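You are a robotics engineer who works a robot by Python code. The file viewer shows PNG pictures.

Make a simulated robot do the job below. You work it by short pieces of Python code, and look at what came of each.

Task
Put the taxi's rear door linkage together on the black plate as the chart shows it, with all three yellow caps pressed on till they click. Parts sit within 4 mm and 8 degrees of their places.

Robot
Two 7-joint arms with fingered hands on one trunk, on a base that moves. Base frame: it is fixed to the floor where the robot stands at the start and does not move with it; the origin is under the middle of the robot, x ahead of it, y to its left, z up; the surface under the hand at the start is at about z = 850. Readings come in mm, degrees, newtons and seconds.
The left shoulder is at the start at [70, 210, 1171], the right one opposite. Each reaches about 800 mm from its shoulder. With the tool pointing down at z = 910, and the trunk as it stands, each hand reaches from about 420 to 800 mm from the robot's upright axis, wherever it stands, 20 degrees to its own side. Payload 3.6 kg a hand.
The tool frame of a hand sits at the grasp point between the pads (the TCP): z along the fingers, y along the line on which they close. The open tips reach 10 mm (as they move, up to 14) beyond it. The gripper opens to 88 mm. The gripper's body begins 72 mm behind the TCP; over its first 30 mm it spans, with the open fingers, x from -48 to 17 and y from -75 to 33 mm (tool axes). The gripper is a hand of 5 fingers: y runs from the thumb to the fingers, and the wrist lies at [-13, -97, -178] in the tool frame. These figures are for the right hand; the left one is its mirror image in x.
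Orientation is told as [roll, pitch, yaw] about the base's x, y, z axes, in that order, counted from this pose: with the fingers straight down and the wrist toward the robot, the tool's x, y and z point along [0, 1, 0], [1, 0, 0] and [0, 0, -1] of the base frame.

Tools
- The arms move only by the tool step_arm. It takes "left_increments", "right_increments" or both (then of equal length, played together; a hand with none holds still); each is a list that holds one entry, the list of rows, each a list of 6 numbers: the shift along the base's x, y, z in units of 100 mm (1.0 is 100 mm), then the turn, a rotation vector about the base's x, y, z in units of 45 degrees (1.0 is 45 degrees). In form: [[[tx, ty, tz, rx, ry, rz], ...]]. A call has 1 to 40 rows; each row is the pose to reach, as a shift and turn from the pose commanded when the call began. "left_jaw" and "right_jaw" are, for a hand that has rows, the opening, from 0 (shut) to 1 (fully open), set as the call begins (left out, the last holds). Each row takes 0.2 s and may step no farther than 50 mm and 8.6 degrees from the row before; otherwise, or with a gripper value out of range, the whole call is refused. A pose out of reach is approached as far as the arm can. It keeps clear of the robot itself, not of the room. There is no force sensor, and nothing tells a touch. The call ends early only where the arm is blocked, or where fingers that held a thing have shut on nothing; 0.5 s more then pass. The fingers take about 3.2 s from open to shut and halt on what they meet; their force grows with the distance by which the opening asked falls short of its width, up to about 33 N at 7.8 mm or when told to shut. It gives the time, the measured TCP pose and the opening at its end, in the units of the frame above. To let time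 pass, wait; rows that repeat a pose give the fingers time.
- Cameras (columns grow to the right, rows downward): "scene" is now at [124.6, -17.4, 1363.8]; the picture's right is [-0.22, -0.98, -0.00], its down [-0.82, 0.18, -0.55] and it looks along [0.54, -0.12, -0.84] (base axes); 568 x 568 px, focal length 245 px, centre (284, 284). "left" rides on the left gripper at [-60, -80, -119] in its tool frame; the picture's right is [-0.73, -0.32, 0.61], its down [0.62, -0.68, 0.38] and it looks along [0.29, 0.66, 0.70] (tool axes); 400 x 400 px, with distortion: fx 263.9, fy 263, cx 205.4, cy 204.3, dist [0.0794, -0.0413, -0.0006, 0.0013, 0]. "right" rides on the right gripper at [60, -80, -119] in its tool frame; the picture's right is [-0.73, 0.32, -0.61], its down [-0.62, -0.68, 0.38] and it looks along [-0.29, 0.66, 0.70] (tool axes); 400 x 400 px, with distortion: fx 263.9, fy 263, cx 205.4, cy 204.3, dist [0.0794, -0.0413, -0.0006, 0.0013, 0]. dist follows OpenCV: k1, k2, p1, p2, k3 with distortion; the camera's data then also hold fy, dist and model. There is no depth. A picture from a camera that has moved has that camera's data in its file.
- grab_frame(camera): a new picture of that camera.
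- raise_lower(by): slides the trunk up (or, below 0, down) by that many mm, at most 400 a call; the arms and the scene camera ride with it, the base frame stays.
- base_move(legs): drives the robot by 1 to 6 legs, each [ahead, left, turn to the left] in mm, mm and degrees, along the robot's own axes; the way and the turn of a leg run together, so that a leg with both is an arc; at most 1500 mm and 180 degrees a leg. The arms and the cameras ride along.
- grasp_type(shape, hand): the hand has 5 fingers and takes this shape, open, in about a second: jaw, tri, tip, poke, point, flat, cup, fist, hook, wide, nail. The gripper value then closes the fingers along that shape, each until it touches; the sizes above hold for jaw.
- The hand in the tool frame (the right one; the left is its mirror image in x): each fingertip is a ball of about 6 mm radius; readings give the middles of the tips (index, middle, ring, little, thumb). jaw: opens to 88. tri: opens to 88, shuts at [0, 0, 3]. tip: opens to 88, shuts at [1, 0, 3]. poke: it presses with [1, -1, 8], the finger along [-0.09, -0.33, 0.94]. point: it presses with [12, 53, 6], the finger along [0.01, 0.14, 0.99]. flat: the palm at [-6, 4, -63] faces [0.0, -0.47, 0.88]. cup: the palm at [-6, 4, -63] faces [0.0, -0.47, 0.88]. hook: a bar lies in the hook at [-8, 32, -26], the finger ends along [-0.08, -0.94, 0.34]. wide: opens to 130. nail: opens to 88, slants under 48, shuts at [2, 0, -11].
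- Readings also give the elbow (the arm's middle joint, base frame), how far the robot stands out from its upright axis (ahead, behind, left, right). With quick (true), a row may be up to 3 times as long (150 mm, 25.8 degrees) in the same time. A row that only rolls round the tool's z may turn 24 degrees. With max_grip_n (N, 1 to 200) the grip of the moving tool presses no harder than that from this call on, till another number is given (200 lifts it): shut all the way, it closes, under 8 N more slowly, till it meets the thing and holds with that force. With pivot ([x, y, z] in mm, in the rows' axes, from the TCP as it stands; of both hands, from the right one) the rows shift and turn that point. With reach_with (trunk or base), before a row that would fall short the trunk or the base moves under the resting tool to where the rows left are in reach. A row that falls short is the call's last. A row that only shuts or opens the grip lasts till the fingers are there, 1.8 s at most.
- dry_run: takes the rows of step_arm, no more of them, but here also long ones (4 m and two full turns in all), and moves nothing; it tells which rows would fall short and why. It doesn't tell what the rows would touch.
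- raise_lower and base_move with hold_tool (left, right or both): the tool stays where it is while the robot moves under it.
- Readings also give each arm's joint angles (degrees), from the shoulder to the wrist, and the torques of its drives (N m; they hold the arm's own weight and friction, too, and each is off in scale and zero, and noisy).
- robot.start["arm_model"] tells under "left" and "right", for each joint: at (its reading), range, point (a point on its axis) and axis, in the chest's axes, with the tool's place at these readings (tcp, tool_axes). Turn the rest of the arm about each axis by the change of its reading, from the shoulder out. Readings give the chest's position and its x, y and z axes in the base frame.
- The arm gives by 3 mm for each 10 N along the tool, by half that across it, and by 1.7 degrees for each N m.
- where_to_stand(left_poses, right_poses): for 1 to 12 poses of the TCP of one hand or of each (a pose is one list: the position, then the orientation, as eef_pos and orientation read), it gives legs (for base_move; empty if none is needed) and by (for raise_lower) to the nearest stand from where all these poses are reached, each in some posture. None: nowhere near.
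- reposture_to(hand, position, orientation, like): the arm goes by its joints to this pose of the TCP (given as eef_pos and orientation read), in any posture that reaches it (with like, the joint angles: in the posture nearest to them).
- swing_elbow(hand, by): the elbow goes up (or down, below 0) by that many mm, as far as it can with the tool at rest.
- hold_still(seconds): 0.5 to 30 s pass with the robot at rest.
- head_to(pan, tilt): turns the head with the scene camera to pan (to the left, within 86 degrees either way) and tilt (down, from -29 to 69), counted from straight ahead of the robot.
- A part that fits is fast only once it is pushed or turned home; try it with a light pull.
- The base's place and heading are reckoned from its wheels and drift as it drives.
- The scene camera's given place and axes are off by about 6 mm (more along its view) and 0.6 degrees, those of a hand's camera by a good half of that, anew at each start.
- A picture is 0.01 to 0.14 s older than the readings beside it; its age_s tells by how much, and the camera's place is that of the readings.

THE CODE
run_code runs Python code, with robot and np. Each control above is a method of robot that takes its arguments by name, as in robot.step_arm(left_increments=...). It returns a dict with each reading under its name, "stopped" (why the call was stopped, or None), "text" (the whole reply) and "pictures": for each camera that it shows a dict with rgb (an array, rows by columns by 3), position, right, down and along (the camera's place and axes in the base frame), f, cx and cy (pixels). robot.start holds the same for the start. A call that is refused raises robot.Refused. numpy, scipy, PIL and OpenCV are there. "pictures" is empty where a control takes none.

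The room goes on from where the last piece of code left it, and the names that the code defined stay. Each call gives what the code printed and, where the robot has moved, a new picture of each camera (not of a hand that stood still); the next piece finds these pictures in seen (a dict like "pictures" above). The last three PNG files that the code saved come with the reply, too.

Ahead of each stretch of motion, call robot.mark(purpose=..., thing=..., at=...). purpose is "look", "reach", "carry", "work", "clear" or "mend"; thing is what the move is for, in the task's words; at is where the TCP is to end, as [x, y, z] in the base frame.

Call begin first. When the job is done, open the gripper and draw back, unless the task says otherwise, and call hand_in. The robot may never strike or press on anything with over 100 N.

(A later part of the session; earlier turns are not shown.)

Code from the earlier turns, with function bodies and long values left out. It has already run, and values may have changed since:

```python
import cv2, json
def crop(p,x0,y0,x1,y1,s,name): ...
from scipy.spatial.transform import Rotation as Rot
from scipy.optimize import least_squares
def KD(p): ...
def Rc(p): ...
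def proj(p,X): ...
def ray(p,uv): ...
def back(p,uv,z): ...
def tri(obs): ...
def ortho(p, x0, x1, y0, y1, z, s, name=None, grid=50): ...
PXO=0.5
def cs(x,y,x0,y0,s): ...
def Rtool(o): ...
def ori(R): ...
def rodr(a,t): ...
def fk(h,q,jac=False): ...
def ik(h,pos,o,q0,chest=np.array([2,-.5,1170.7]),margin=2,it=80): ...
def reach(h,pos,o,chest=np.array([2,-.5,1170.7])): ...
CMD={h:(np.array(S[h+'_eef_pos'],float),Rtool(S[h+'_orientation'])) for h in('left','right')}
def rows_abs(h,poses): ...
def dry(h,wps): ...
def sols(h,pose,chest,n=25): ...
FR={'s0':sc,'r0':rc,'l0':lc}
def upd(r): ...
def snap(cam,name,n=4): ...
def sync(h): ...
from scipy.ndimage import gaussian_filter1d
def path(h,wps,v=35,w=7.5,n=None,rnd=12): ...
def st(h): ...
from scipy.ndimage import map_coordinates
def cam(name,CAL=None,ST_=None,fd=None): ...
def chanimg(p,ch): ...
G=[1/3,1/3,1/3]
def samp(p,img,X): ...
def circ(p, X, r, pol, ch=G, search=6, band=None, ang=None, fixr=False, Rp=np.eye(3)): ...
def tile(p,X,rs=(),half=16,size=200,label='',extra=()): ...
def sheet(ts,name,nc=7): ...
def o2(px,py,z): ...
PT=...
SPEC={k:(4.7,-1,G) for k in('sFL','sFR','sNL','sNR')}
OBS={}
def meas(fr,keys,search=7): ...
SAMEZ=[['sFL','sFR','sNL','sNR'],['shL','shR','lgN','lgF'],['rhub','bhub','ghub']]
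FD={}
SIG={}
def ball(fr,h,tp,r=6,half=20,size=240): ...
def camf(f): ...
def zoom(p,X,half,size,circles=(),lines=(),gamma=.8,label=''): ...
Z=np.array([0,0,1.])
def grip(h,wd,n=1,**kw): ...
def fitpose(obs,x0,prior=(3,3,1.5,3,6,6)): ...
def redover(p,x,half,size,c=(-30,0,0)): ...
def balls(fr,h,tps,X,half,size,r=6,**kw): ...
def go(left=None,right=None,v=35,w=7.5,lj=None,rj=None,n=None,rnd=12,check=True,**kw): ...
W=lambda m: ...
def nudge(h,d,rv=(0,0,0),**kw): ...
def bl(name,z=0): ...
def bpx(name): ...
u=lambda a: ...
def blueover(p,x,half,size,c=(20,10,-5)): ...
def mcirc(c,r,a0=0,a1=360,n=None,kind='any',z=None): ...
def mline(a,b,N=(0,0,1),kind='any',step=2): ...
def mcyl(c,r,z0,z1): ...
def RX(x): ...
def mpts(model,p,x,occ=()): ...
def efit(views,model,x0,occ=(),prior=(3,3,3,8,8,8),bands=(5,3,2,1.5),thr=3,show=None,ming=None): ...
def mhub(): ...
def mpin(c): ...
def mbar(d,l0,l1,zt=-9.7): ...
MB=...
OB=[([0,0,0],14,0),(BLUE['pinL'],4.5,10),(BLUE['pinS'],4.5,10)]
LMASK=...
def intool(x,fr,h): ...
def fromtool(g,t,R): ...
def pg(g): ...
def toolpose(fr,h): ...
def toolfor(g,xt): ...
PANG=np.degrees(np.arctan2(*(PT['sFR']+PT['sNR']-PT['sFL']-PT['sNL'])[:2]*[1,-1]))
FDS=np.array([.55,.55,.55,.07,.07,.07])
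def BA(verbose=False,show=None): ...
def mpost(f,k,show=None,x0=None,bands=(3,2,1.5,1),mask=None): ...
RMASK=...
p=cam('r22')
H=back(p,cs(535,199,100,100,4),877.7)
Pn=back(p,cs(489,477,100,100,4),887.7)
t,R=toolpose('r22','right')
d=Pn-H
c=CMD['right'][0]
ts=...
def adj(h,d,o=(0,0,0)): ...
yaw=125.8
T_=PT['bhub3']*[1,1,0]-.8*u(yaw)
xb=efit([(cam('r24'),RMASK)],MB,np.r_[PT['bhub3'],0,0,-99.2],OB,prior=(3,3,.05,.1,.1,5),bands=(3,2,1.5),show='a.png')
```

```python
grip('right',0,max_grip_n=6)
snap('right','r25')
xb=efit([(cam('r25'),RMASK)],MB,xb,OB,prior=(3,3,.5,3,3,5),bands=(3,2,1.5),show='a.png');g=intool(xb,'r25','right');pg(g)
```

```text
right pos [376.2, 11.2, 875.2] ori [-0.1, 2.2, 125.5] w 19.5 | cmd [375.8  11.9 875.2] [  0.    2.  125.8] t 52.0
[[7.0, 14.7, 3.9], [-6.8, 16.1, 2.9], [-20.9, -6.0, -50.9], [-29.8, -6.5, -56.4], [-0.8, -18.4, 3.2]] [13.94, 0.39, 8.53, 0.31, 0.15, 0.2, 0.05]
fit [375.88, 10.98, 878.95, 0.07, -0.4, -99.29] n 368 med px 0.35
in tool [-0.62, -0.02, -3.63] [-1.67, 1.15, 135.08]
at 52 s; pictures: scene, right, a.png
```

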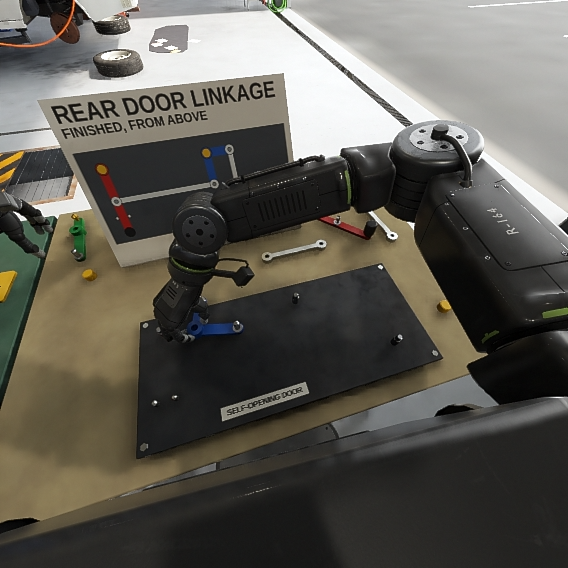

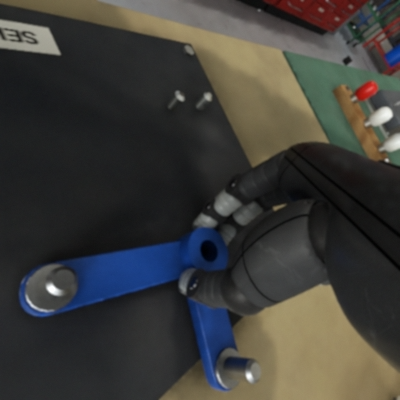

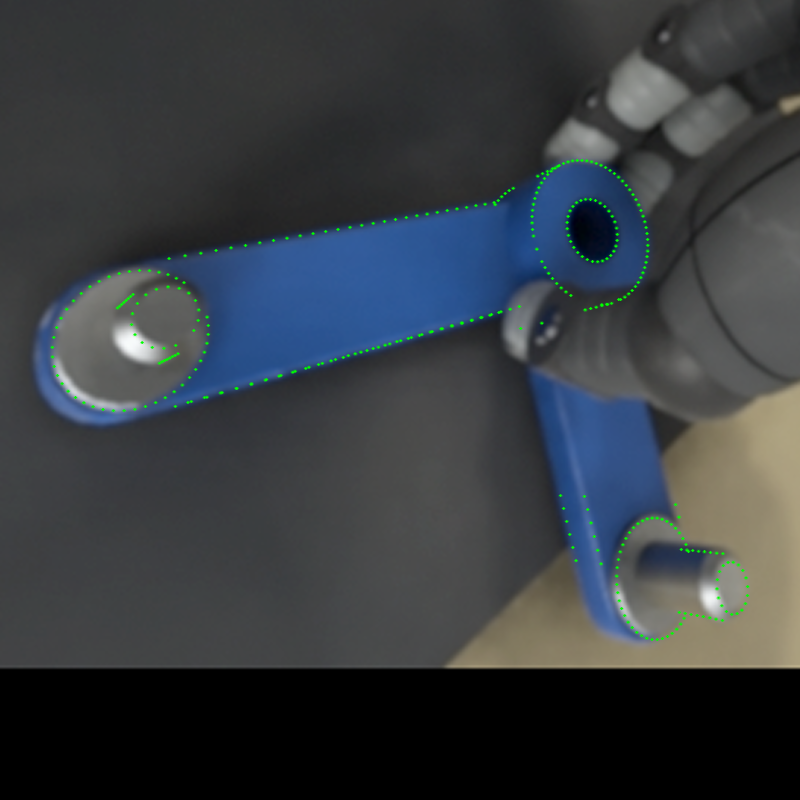

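```python
DIM=dict(hr=14.,hole=6.1,hh=17.,bw=10.,bt=9.7,pz=10.,pr=4.5,ptr=3.5,cz=8.5,cr=9.,L1=75.5,L2=60.5)
def mhub(D): return [mcirc([0,0,0],D['hr'],n=72),mcirc([0,0,0],D['hole'],n=40),mcyl([0,0,0],D['hr'],-8,-1)]
def mpin(D,c): c=np.array(c,float); return [mcirc(c+D['pz']*Z,D['ptr'],n=20),mcyl(c,D['pr'],-4,7),mcirc(c-D['cz']*Z,D['cr'],n=48)]
def mbar(D,d,l0,l1):
    d=np.array(d,float);n=np.cross(Z,d)*D['bw'];o=[]
    for s in(-1,1): o+=[mline(d*l0+n*s-D['bt']*Z,d*l1+n*s-D['bt']*Z,n*s,'back'),mline(d*l0+n*s-D['hh']*Z,d*l1+n*s-D['hh']*Z,n*s,'front')]
    return o
def mkB(D): return mhub(D)+[mcirc([0,0,-D['hh']],D['hr'],135,315,n=36,kind='front')]+mpin(D,[D['L1'],0,0])+mpin(D,[0,D['L2'],0])+mbar(D,[1,0,0],14.1,68)+mbar(D,[0,1,0],14.1,53)
def edges(p,poly,model,x,occ,band,thr=3):
    Pm,Tm=mpts(model,p,x,occ);R=RX(x);uv=proj(p,x[:3]+Pm@R.T);t=proj(p,x[:3]+(Pm+.1*Tm)@R.T)-uv;t/=np.linalg.norm(t,axis=1)[:,None]+1e-12;nn=np.c_[-t[:,1],t[:,0]]
    ok=(uv.min(1)>4)&(uv.max(1)<p['rgb'].shape[0]-4)
    for pl in poly or []: ok&=np.array([cv2.pointPolygonTest(np.float32(pl),tuple(map(float,a)),False)<0 for a in uv])
    s=np.arange(-band-1,band+1.01,.1);q=uv[:,None]+nn[:,None]*s[None,:,None]-PXO
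    I=np.stack([map_coordinates(p['rgb'][...,c].astype(float),[q[...,1],q[...,0]],order=3,mode='nearest') for c in range(3)],-1)
    g_=np.linalg.norm(np.gradient(gaussian_filter1d(I,3,axis=1,mode='nearest'),axis=1),axis=2)*10
    i=(g_*np.exp(-.5*(s/(band*.9))**2)*(np.abs(s)<=band)).argmax(1)
    near=np.abs(s[None]-s[i][:,None])<1.3;mx=(g_*near).max(1);w=np.clip(g_-.6*mx[:,None],0,None)*near+1e-12;e=(w*s).sum(1)/w.sum(1);ok&=mx>thr
    return Pm[ok],(uv+nn*e[:,None])[ok],nn[ok],np.clip(mx[ok]/12,.3,1)
from scipy.spatial import cKDTree
def allpts(model,p,x): return mpts([dict(m,kind='any') if m['kind']!='cyl' else m for m in model],p,x)[0]
V=[('l4',LMASK,[347.3,246.6,868.2,-107]),('l9',LMASK,[347.3,246.6,868.2,-107]),('l10',LMASK,[347.3,246.6,868.2,-107]),('l15b',LMASK,[348,242.3,868.2,-96]),('l20',LMASK,[394.8,53.3,878.8,-104.7]),('r23',RMASK,[375.3,12.5,878.8,-99.2]),('r24',RMASK,[374.8,12.2,878.8,-99.2])]
ks=list(DIM);v0=np.r_[[DIM[k] for k in ks],np.ravel([v[2] for v in V])];vv=v0.copy()
X6=lambda v,i:np.r_[v[12+4*i:15+4*i],0,0,v[15+4*i]]
for band in(2.5,1.5,1.2):
    Dd=dict(zip(ks,vv));M=[]
    for i,(f,mk,_) in enumerate(V):
        p=camf(f);Pm,E,nn,w=edges(p,mk,mkB(Dd),X6(vv,i),OB,band);M.append((p,cKDTree(allpts(mkB(Dd),p,X6(vv,i))).query(Pm)[1],E,nn,w))
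    def res(v):
        m=mkB(dict(zip(ks,v)));o=[]
        for i,(p,ix,E,nn,w) in enumerate(M):
            x=X6(v,i);o.append(((proj(p,x[:3]+allpts(m,p,x)[ix]@RX(x).T)-E)*nn).sum(1)*w/.4)
        return np.r_[np.concatenate(o),np.repeat((v-v0)[14::4]/.6,3)]
    s_=least_squares(res,vv,loss='cauchy',max_nfev=12);vv=s_.x
    print({k:round(a,2) for k,a in zip(ks,vv.tolist())},np.median(np.abs(s_.fun))*.4)
print(vv[12:].reshape(-1,4))
DIM=dict(zip(ks,vv.tolist()));MB=mkB(DIM)
for i,(f,mk,_) in enumerate(V): efit([(camf(f),mk)],MB,X6(vv,i),OB,bands=(2,1.5,1.2))
RMASK2=RMASK+[[(175,262),(230,265),(230,320),(175,300)],[(190,215),(215,205),(222,228),(195,230)]]
xb=efit([(cam('r25'),RMASK2)],MB,xb,OB,bands=(2,1.5,1.2),show='a.png');g=intool(xb,'r25','right');pg(g)
```

```text
{'hr': 14.06, 'hole': 6.13, 'hh': 17.27, 'bw': 10.02, 'bt': 10.81, 'pz': 9.95, 'pr': 4.8, 'ptr': 3.51, 'cz': 8.34, 'cr': 8.96, 'L1': 75.07, 'L2': 59.95} 0.17710594175472502
{'hr': 14.06, 'hole': 6.14, 'hh': 17.27, 'bw': 10.02, 'bt': 10.84, 'pz': 9.95, 'pr': 4.8, 'ptr': 3.5, 'cz': 8.35, 'cr': 8.96, 'L1': 75.07, 'L2': 59.94} 0.16743122644134478
{'hr': 14.06, 'hole': 6.14, 'hh': 17.27, 'bw': 10.02, 'bt': 10.84, 'pz': 9.94, 'pr': 4.8, 'ptr': 3.5, 'cz': 8.36, 'cr': 8.96, 'L1': 75.07, 'L2': 59.95} 0.163100492624517
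[[ 347.5  246.3  867.7 -106.9]
 [ 347.4  246.6  868.  -106.9]
 [ 347.3  246.6  868.1 -106.8]
 [ 347.5  242.6  868.6  -96.1]
 [ 394.9   53.3  878.8 -104.7]
 [ 375.3   12.2  879.4  -99.3]
 [ 374.8   11.6  879.7  -99.3]]
fit [347.58, 246.36, 867.39, 0.18, -0.38, -107.0] n 394 med px 0.16
fit [347.72, 246.47, 867.4, 0.13, -0.54, -107.18] n 329 med px 0.12
fit [347.23, 246.61, 868.14, -0.06, 0.06, -106.72] n 275 med px 0.13
fit [347.73, 242.51, 868.38, -0.07, -0.21, -96.28] n 294 med px 0.15
fit [394.91, 53.28, 878.38, 1.07, -0.29, -104.8] n 286 med px 0.14
fit [375.3, 12.1, 879.56, 0.21, -0.56, -99.24] n 358 med px 0.19
fit [374.75, 11.59, 879.73, 0.09, -0.27, -99.31] n 345 med px 0.17
fit [375.96, 10.31, 879.78, 0.21, -0.38, -99.52] n 305 med px 0.17
in tool [-0.3, -0.64, -4.43] [-1.53, 1.16, 134.85]
at 52 s; pictures: a.png
```

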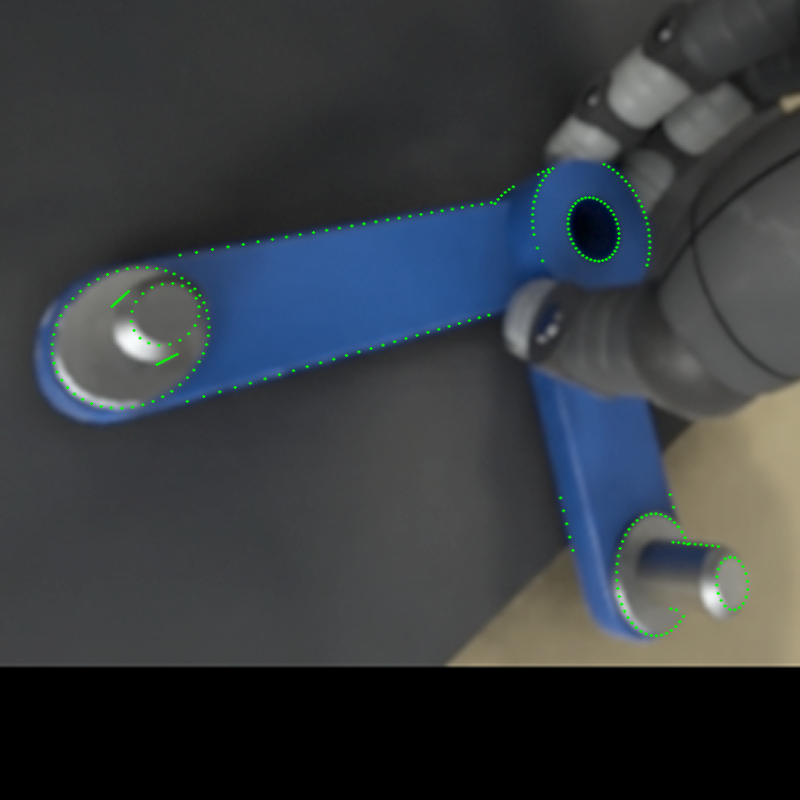

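```python
BLUE={'pinL':np.array([75.,0,10]),'pinS':np.array([0,60.,10])}
robot.mark(purpose='carry',thing='blue bell crank',at=list(PT['bpost']*[1,1,0]+876*Z))
c=CMD['right'][0]
go(right=[(c+10*Z,[0,2,yaw]),([385,-70,888],[0,2,92])],v=16,w=6,rnd=3)
def track(fr,h,model,occ,mask,bands=(6,4,2,1.5,1.2),show='a.png'):
    global g
    snap(h,fr);x=efit([(cam(fr),mask)],model,fromtool(g,*toolpose(fr,h)),occ,bands=bands,show=show);g=intool(x,fr,h);pg(g);return x
xb=track('r26','right',MB,OB,RMASK2)
```

```text
right pos [384.7, -70.3, 887.8] ori [0.0, 2.1, 92.0] w 18.5 | cmd [385. -70. 888.] [ 0.  2. 92.] t 54.2
   tips [[8.5, 15.6, 4.1], [-7.4, 15.5, 3.3], [-20.5, -4.0, -54.4], [-0.8, -18.4, 3.2]] tq [13.93, 0.01, 8.3, 0.29, -0.03, 0.39, 0.1]
fit [382.38, -70.68, 890.91, -0.4, 3.5, -131.19] n 301 med px 0.23
in tool [-0.04, -1.12, -3.94] [-1.91, 5.1, 136.69]
at 54 s; pictures: scene, right, a.png
```

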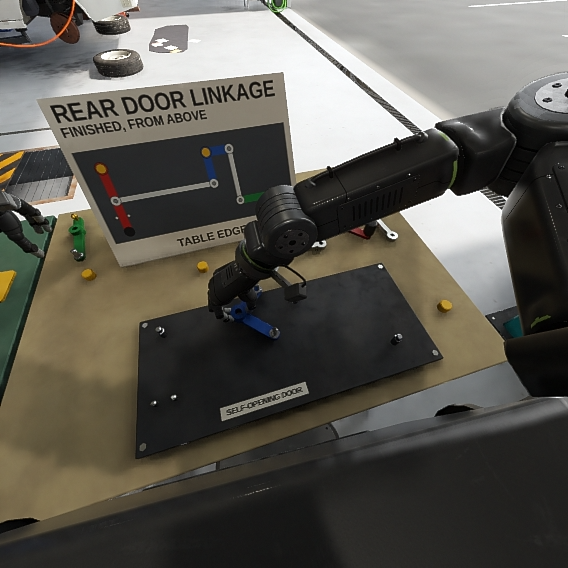

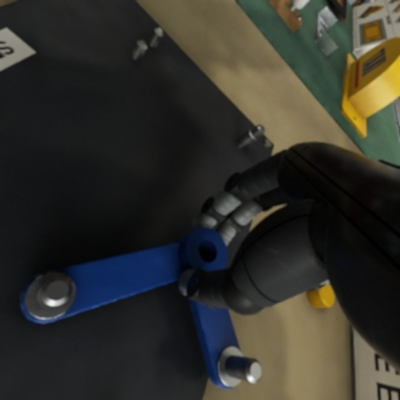

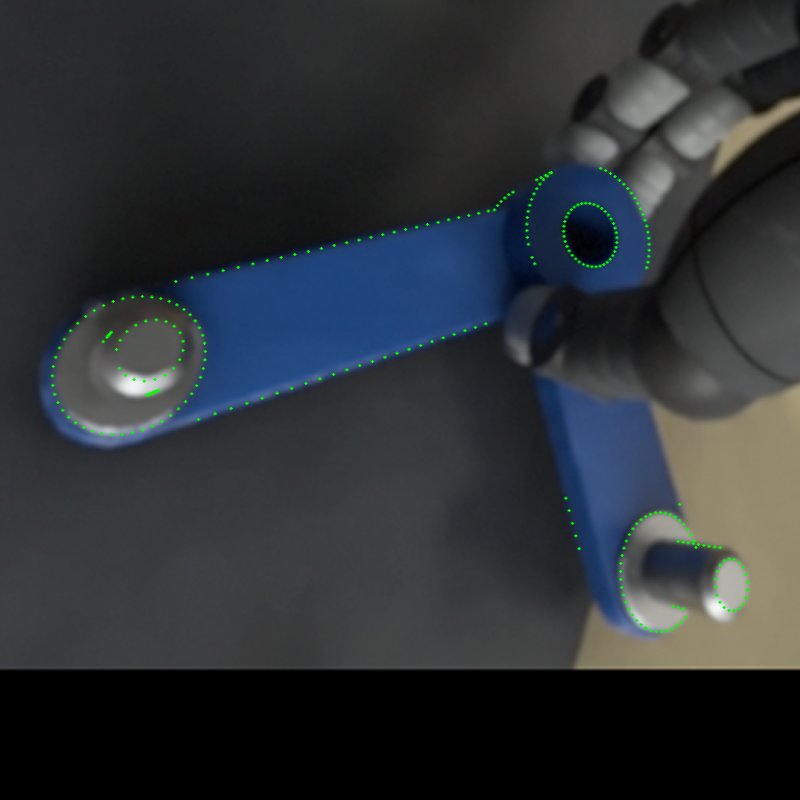

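```python
xt=np.r_[PT['bpost'][:2]+[20,32],911,.2,-.38,180+PANG];t,R=toolfor(g,xt);print(t,ori(R))
c=CMD['right'][0]
go(right=[(c+[6,-12,19],[1,3,85]),(t,R)],v=18,w=7,rnd=4)
xb=track('r27','right',MB,OB,RMASK2);snap('scene','s27')
X,im=mpost('r27','bpost',show='b.png');print(X-xb[:3])
crop(FR['s27'],230,240,350,350,7,'c.png')
```

```text
[ 419.7 -147.9  907. ] [ 2.2  5.4 47.3]
right pos [419.9, -146.0, 906.4] ori [2.1, 5.5, 47.2] w 17.8 | cmd [ 419.7 -147.9  907. ] [ 2.2  5.4 47.3] t 56.3
   tips [[8.5, 15.6, 4.1], [-7.1, 16.0, 3.3], [-20.5, -4.0, -54.4], [-0.8, -18.4, 3.2]] tq [12.45, -1.71, 8.1, 0.1, -0.24, 0.27, 0.11]
fit [417.31, -147.23, 911.63, 0.48, 0.77, -176.88] n 308 med px 0.24
in tool [0.1, -0.89, -3.41] [-1.87, 6.17, 135.9]
fit [399.41, -180.4, 887.68, -0.0, 0.0, -0.0] n 60 med px 0.26
[-17.9 -33.2 -23.9]
at 56 s; pictures: scene, right, a.png, b.png, c.png
```

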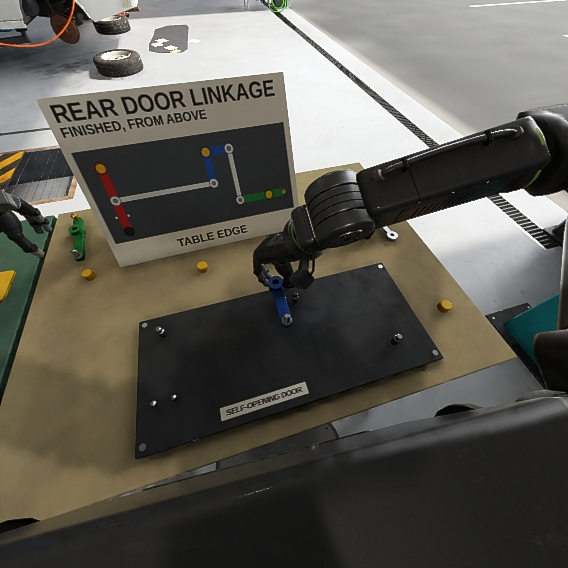

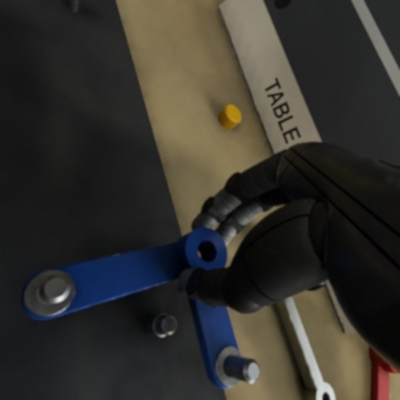

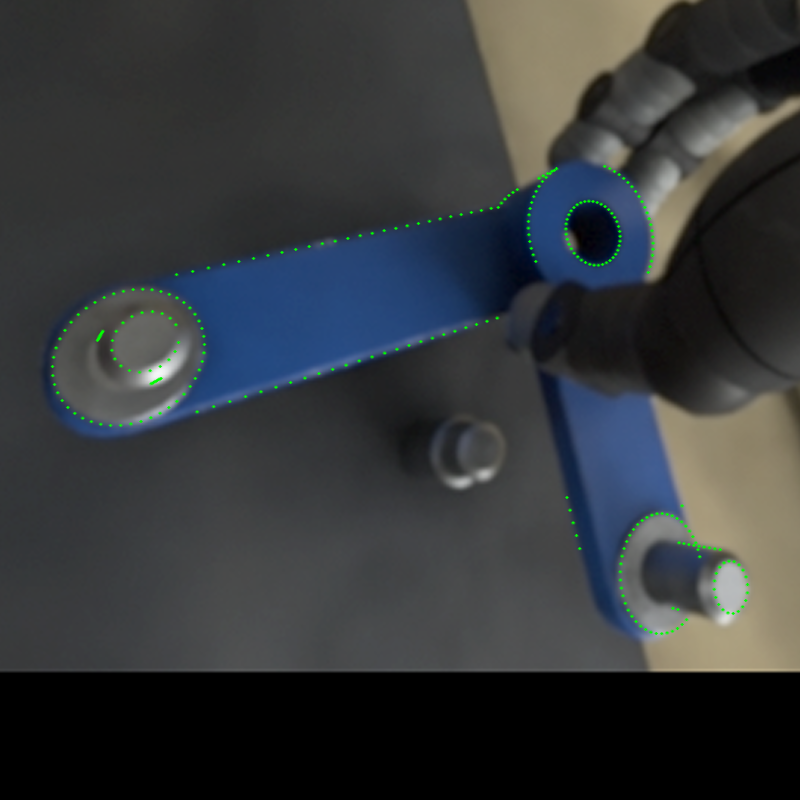

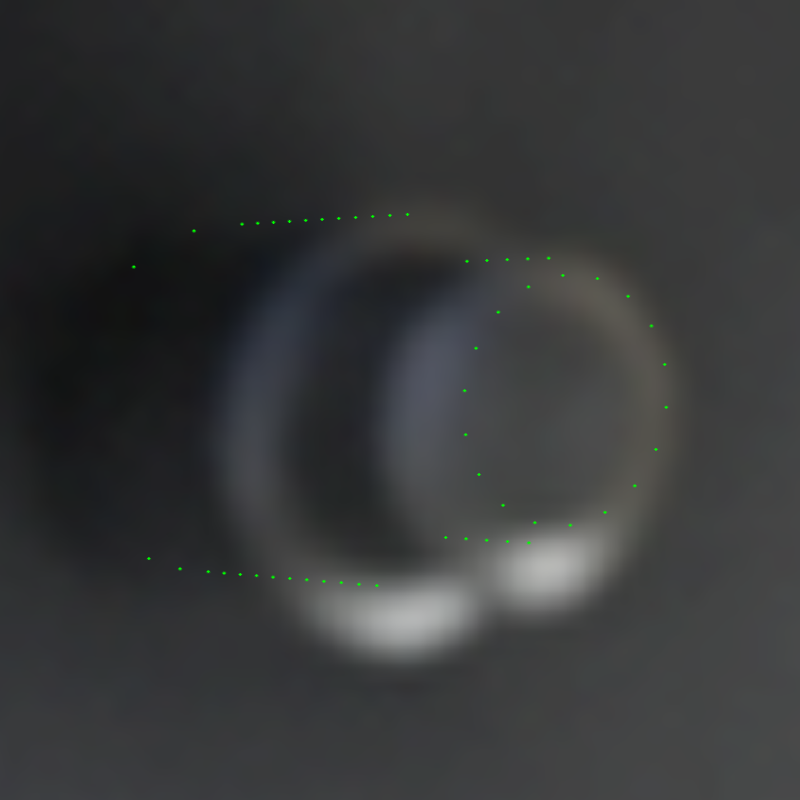

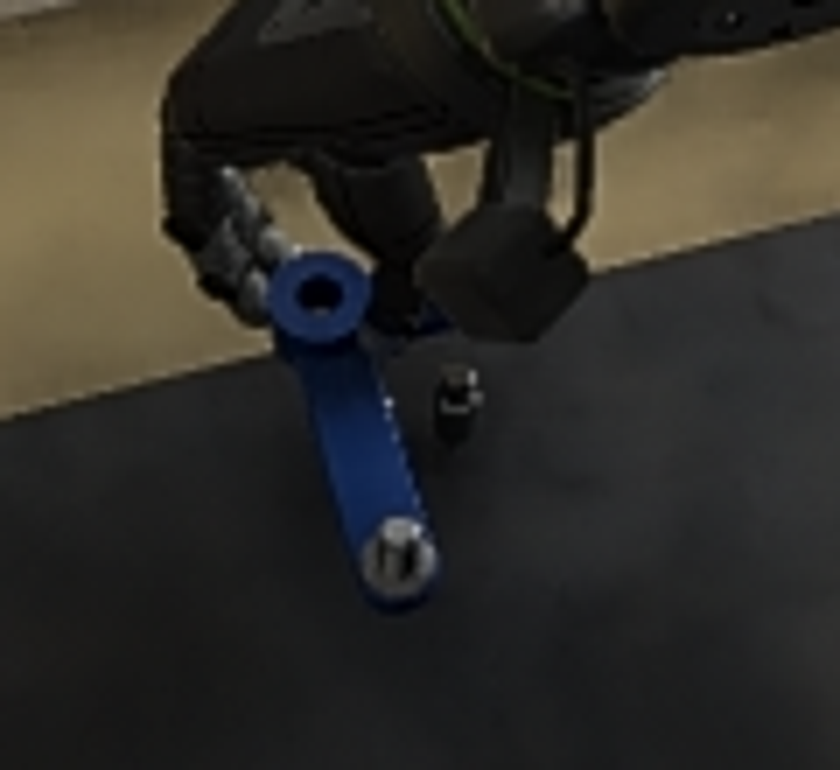

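```python
p=cam('r27');OBS['r27','bpost']=OBS['r27','bpost']+[-.4,.9];X=back(p,OBS['r27','bpost'],887.6);print(X)
def scam(f,keys=('sFL','sFR','sNL','sNR'),search=3):
    # register a scene frame on the plate's screws
    meas(f,keys,search)
    s_=least_squares(lambda d:np.r_[((proj(cam(f,fd=d),[PT[k] for k in keys])-np.array([OBS[f,k] for k in keys]))/.12).ravel(),d/FDS],np.zeros(6),loss='soft_l1');FD[f]=s_.x;print(f,'reg',np.round(s_.fun[:-6]*.12,2).tolist())
    return camf(f)
q=scam('s27',('sFL','sNL','sNR'))
Hs,rr,e=circ(q,xb[:3],6.1,1,[0,0,1],search=2);print(Hs,rr)
print(tri([(q,proj(q,Hs)),(p,proj(p,xb[:3]))]))
```

```text
[ 399.1 -180.8  887.6]
s27 reg [0.03, -0.03, -0.0, 0.03, -0.02, 0.0]
[ 417.9 -146.7  911.6] 5.881249520434412
(array([ 419.6, -147. ,  908.7]), [array([-0. ,  0.1]), array([ 0.3, -0. ])])
at 56 s; pictures: none, as the robot has not moved
```

```python
def rel(h,x,d,rt=None):
    # tool pose that shifts the held part (now at x) by d and turns it to euler rt
    t,R=CMD[h];Q=np.eye(3) if rt is None else Rot.from_euler('xyz',rt,degrees=True).as_matrix()@RX(x).T
    return x[:3]+np.array(d,float)+Q@(t-x[:3]),Q@R
rt=[.2,-.7,180+PANG]
go(right=[rel('right',xb,[-18.7,-33.7,-2],rt),rel('right',xb,[-18.7,-33.7,-13],rt)],v=10,rnd=1)
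xb=track('r28','right',MB,OB,RMASK2);snap('scene','s28')
q=scam('s28',('sFL','sNL','sNR'))
Hs,rr,e=circ(q,xb[:3]-.4*Z,6.1,1,[0,0,1],search=2);print(Hs,Hs-PT['bpost'])
```

```text
right pos [401.1, -182.2, 892.5] ori [3.5, 6.3, 48.1] w 17.9 | cmd [ 400.9 -181.6  893.9] [ 3.5  6.3 48.4] t 58.6
   tips [[8.5, 15.6, 4.1], [-7.8, 15.4, 2.9], [-20.5, -4.0, -54.4], [-0.8, -18.4, 3.2]] tq [9.88, -2.71, 7.12, 0.22, -0.14, 0.26, 0.11]
fit [399.06, -182.2, 897.23, -1.1, -1.6, -176.2] n 308 med px 0.21
in tool [0.02, -1.04, -3.94] [-3.05, 5.28, 135.75]
s28 reg [0.07, -0.04, -0.03, 0.05, -0.02, -0.03]
[ 401.2 -182.1  896.8] [ 1.8 -1.5  9.3]
at 59 s; pictures: scene, right, a.png
```

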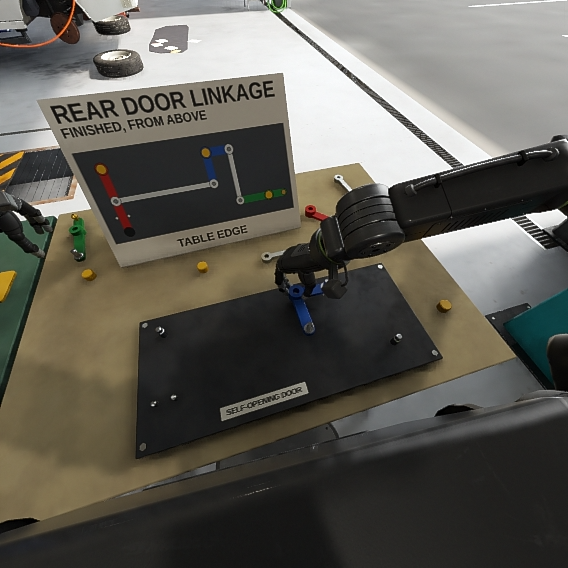

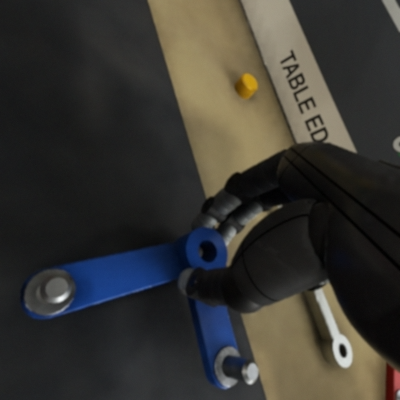

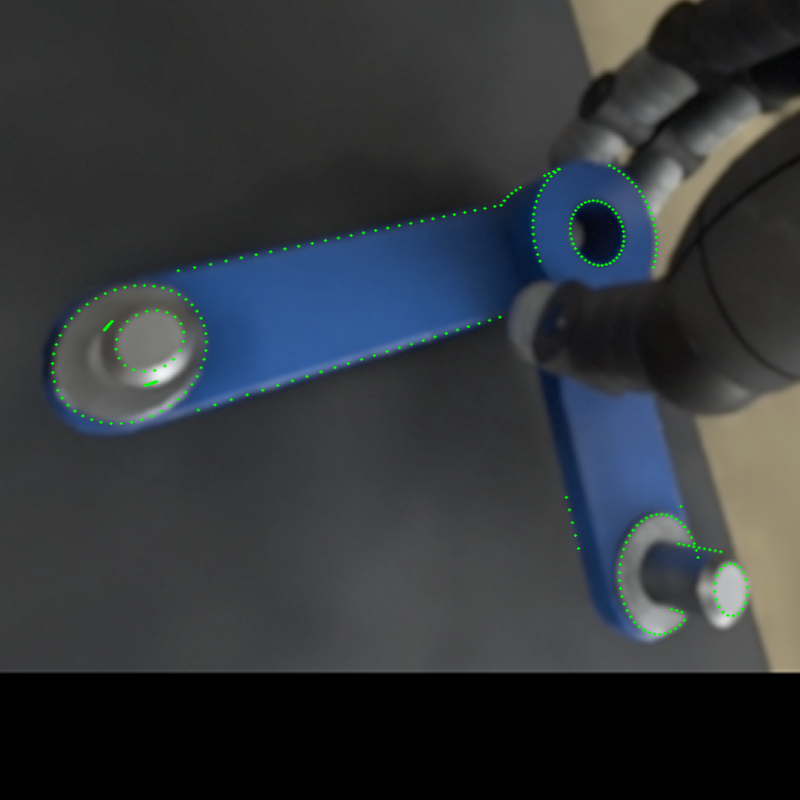

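```python
p=cam('r28');B_=PT['bpost']
sheet([zoom(p,xb[:3],22,700,[(xb[:3],6.1),(np.r_[xb[:2],887.6],3.5),(np.r_[xb[:2],886.6],4.4)],gamma=.5),zoom(q,Hs,9,700,[(Hs,6.1),(B_,3.5)],gamma=.5)],'a.png')
print(xb[:3]+RX(xb)@[0,0,-17])
ts=meas('r28',['shR'],4);print(back(p,OBS['r28','shR'],862.4)-PT['shR'])
```

```text
[ 398.6 -181.9  880.2]
[-1.1 -0.4  0. ]
at 59 s; pictures: a.png
```

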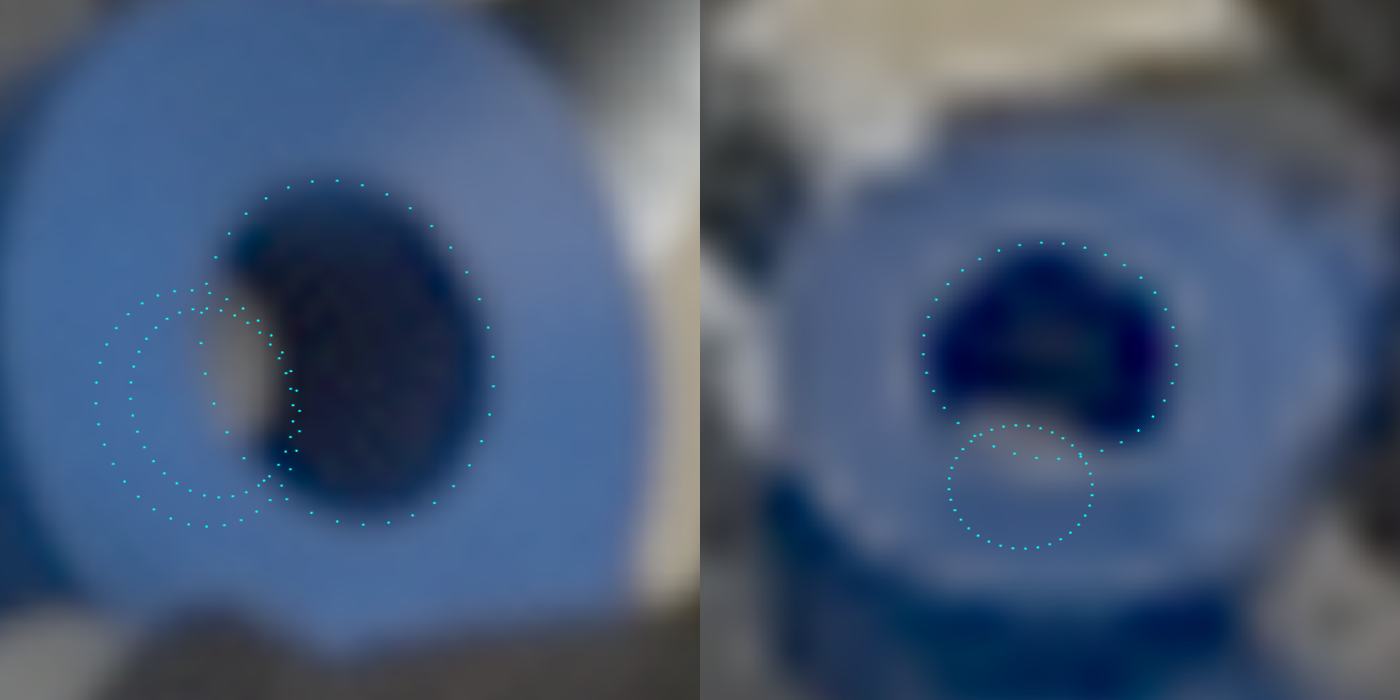

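```python
go(right=[rel('right',xb,[-.9,1.3,0]),rel('right',xb,[-.9,1.3,-8])],n=5,rnd=0)
xb=track('r29','right',MB,OB,RMASK2)
```

```text
right pos [400.8, -180.4, 885.2] ori [3.5, 6.2, 48.3] w 17.8 | cmd [ 400.  -180.3  885.9] [ 3.5  6.3 48.4] t 59.7
   tips [[8.5, 15.6, 4.1], [-7.8, 15.4, 2.9], [-20.5, -4.0, -54.4], [-0.8, -18.4, 3.2]] tq [10.71, -2.34, 7.44, 0.29, -0.21, 0.35, 0.12]
fit [399.38, -180.84, 889.53, -0.57, -0.28, -175.91] n 308 med px 0.23
in tool [0.17, -0.99, -3.63] [-2.42, 6.54, 136.01]
at 60 s; pictures: scene, right, a.png
```

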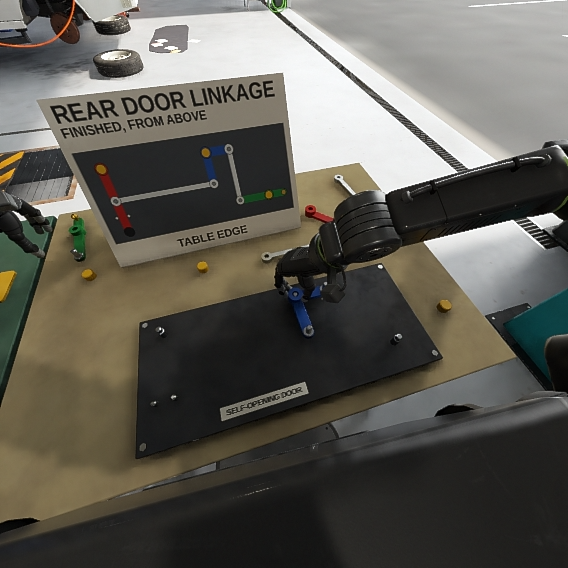

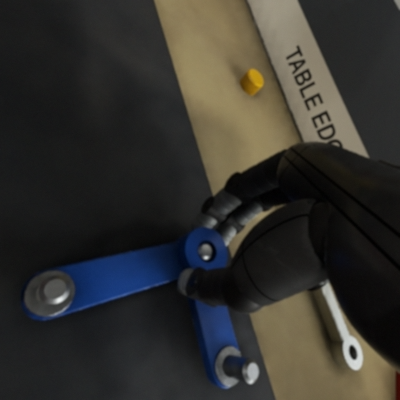

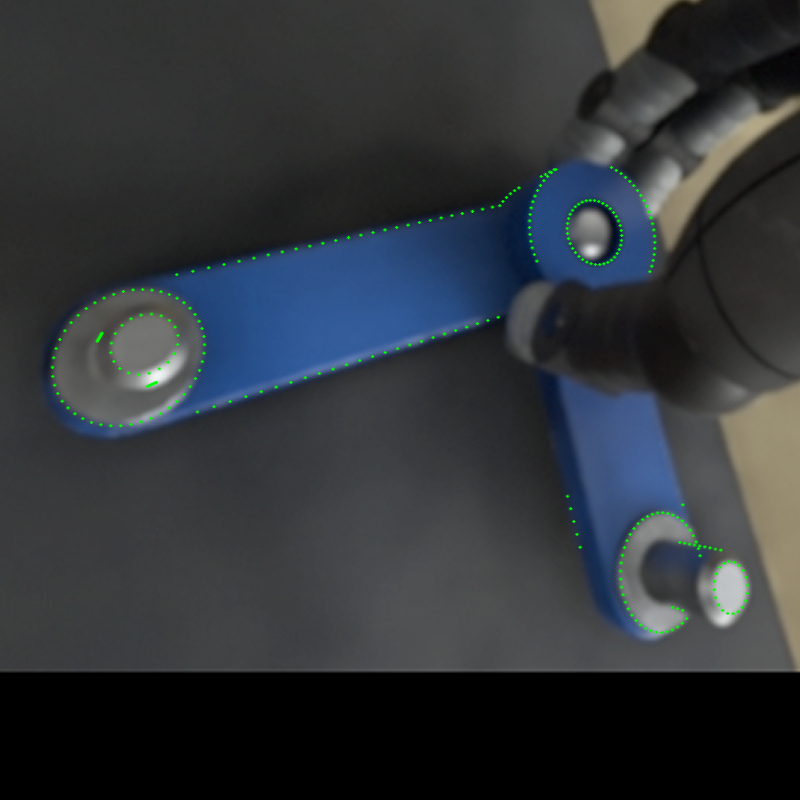

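```python
go(right=[rel('right',xb,[0,0,-10.8])],n=4)
xb=track('r30','right',MB,OB,RMASK2,show=None)
robot.mark(purpose='clear',thing='blue bell crank',at=list(CMD['right'][0]+40*Z))
grip('right',42)
xb=track('r31','right',MB,OB,RMASK)
nudge('right',[0,0,42],v=18)
snap('right','r32');snap('scene','s32')
xb=efit([(cam('r32'),RMASK)],MB,xb,OB,bands=(3,2,1.5,1.2),show='b.png')
```

```text
right pos [399.4, -180.3, 875.5] ori [3.5, 6.2, 48.1] w 17.9 | cmd [ 400.  -180.3  875.1] [ 3.5  6.3 48.4] t 60.8
   tips [[8.5, 15.6, 4.1], [-7.8, 15.4, 2.9], [-20.5, -4.0, -54.4], [-0.8, -18.4, 3.2]] tq [9.61, -2.3, 6.72, 0.39, -0.09, 0.25, 0.11]
fit [398.97, -180.01, 879.78, 0.31, -0.2, -176.2] n 300 med px 0.24
in tool [0.4, -1.06, -4.27] [-1.66, 6.54, 135.61]
right pos [398.7, -181.0, 872.7] ori [3.5, 6.3, 48.1] w 42.8 | cmd [ 400.  -180.3  875.1] [ 3.5  6.3 48.4] t 62.6
[[7.8, 27.5, 3.9], [-8.4, 27.7, 2.5], [-20.9, -6.0, -46.7], [-30.3, -7.4, -51.9], [-0.1, -27.9, 2.0]] [10.26, -2.03, 6.68, 0.41, -0.15, 0.19, 0.07]
fit [398.5, -180.27, 880.39, 0.31, 0.19, -176.27] n 350 med px 0.22
in tool [0.36, -0.79, -5.58] [-1.61, 7.04, 135.58]
right pos [400.6, -181.0, 914.6] ori [3.5, 6.3, 48.1] w 42.2 | cmd [ 400.  -180.3  917.1] [ 3.5  6.3 48.4] t 64.1
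   tips [[7.8, 27.5, 3.9], [-6.7, 26.5, 2.4], [-20.9, -6.0, -46.7], [-0.1, -27.9, 2.0]] tq [10.79, -1.64, 7.05, -0.16, -0.1, 0.29, 0.04]
fit [397.65, -180.84, 878.74, 0.49, 0.15, -176.3] n 357 med px 0.22
at 64 s; pictures: scene, right, a.png, b.png
```

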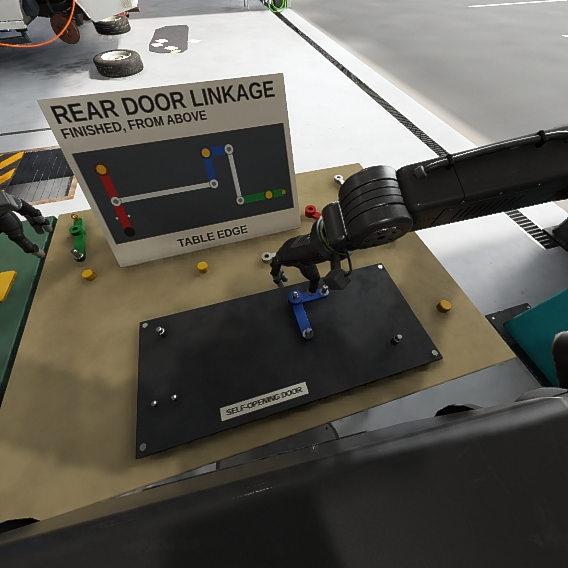

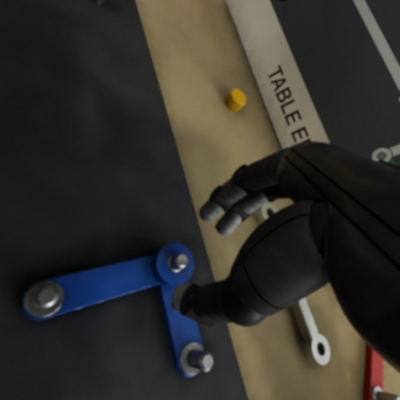

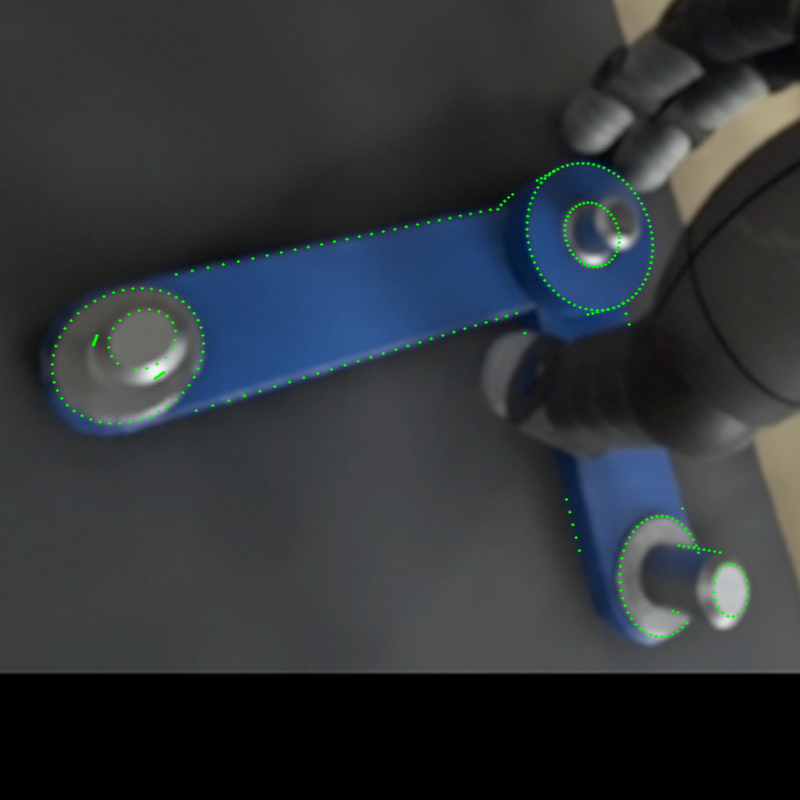

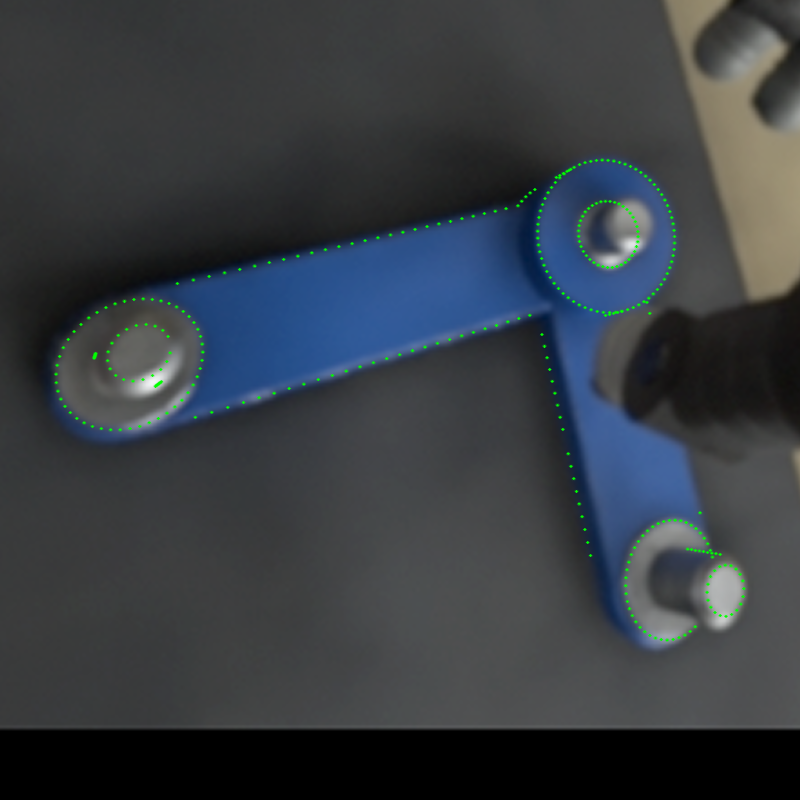

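```python
TR=tri([(camf('s0'),cs(1093,41,100,90,5)),(camf('s2'),np.array([282.5,73.]))]);TL=tri([(camf('s0'),cs(96,177,100,90,5)),(camf('s2'),np.array([36.,100.5]))]);print(TR,TL)
BR=back(camf('r8'),cs(158,205,0,130,3),851);print(BR)
n=np.r_[u(PANG+90)]
for f,uv in(('r8',(225,2)),('r3',(122,1)),('r3',(1,158))):
    p=camf(f);d=ray(p,np.array(uv,float));print(f,p['position']+d*((BR-p['position'])@n/(d@n)))
def mkR(D): return mhub(D)+[mcirc([0,0,-D['hh']],D['hr'],45,315,n=54,kind='front')]+mpin(D,[75,0,0])+mbar(D,[1,0,0],14.1,148)+[mcyl([157,0,0],12,-5,22)]
MR=mkR(DIM);OR=[([0,0,0],14,0),([75,0,0],4.8,10),([157,0,0],12,26)]
xr=efit([(camf('r8'),RMASK),camf('s8')],MR,np.r_[PT['rhub2'],0,0,-133],OR,prior=(3,3,.3,.2,.2,5),bands=(3,2,1.5,1.2),show='a.png')
crop(FR['s32'],250,200,370,320,7,'b.png')
```

```text
(array([ 755.1, -234.2, 1114.2]), [array([-0. ,  0.1]), array([ 0. , -0.1])]) (array([ 709.7,  182. , 1116.3]), [array([ 0. , -0.1]), array([0. , 0.1])])
[ 605.  -246.7  851. ]
r8 [ 675.6 -241.8 1000.5]
r3 [ 688.  -240.9 1007.4]
r3 [ 619.2 -245.7  880.4]
fit [648.74, -283.0, 868.11, 0.04, -0.1, -133.65] n 727 med px 0.20
at 64 s; pictures: a.png, b.png
```

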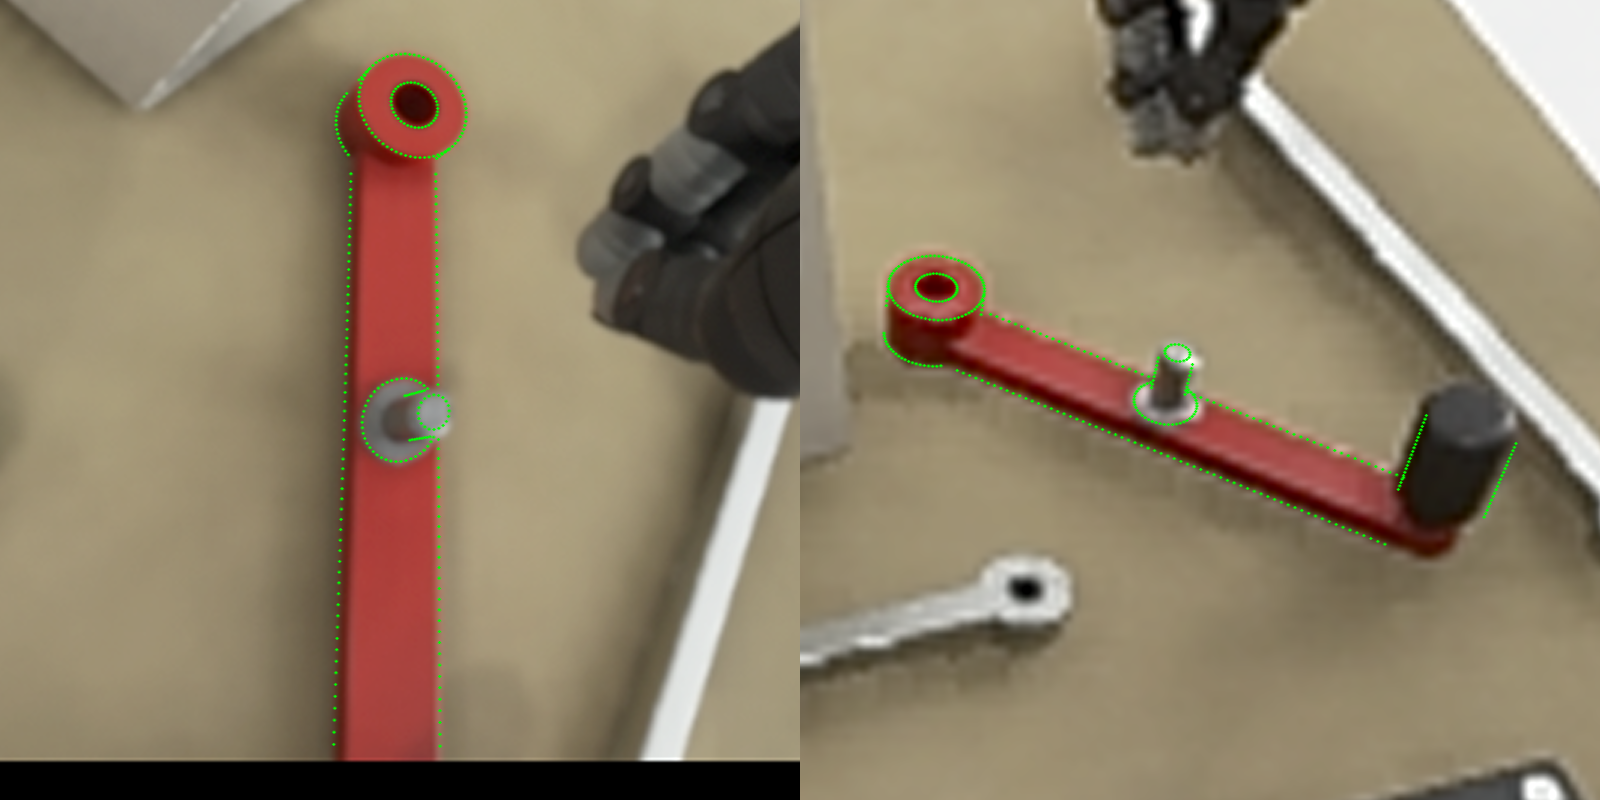

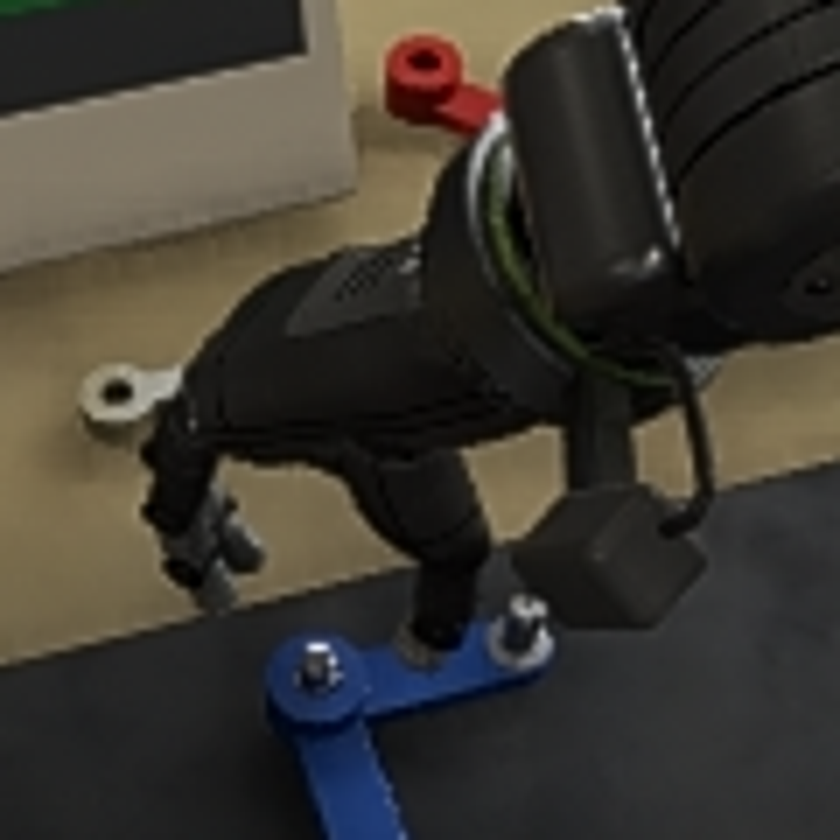

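```python
adj('right',[0,0,-1.2])
K=(xr[:3]+155*u(xr[5]))*[1,1,0];print(K)
T_=K-8*u(20);E=T_-68*u(12)
robot.mark(purpose='mend',thing='red lever',at=list(E+876*Z))
go(right=[([450,-290,925],[0,3,35]),(T_+918*Z,[0,0,20])],rj=52,v=35,rnd=15)
snap('right','r33');p=cam('r33')
X,rr,e=circ(p,K+893.5*Z,11,0,search=4);print(X,rr)
sheet([zoom(p,X,90,700,[(X,rr)])],'a.png')
```

```text
[ 541.8 -395.2    0. ]
right pos [534.2, -398.2, 917.2] ori [-0.2, -0.1, 19.7] w 50.9 | cmd [ 534.2 -397.9  918. ] [ 0.  0. 20.] t 66.8
   tips [[7.7, 32.1, 3.4], [-7.4, 32.3, 3.1], [-20.9, -6.0, -46.7], [-0.3, -33.2, 1.8]] tq [8.91, -4.54, 8.8, 0.2, -0.11, 0.37, 0.07]
[ 543.5 -394.3  893.5] 11.149824883423973
at 67 s; pictures: scene, right, a.png
```

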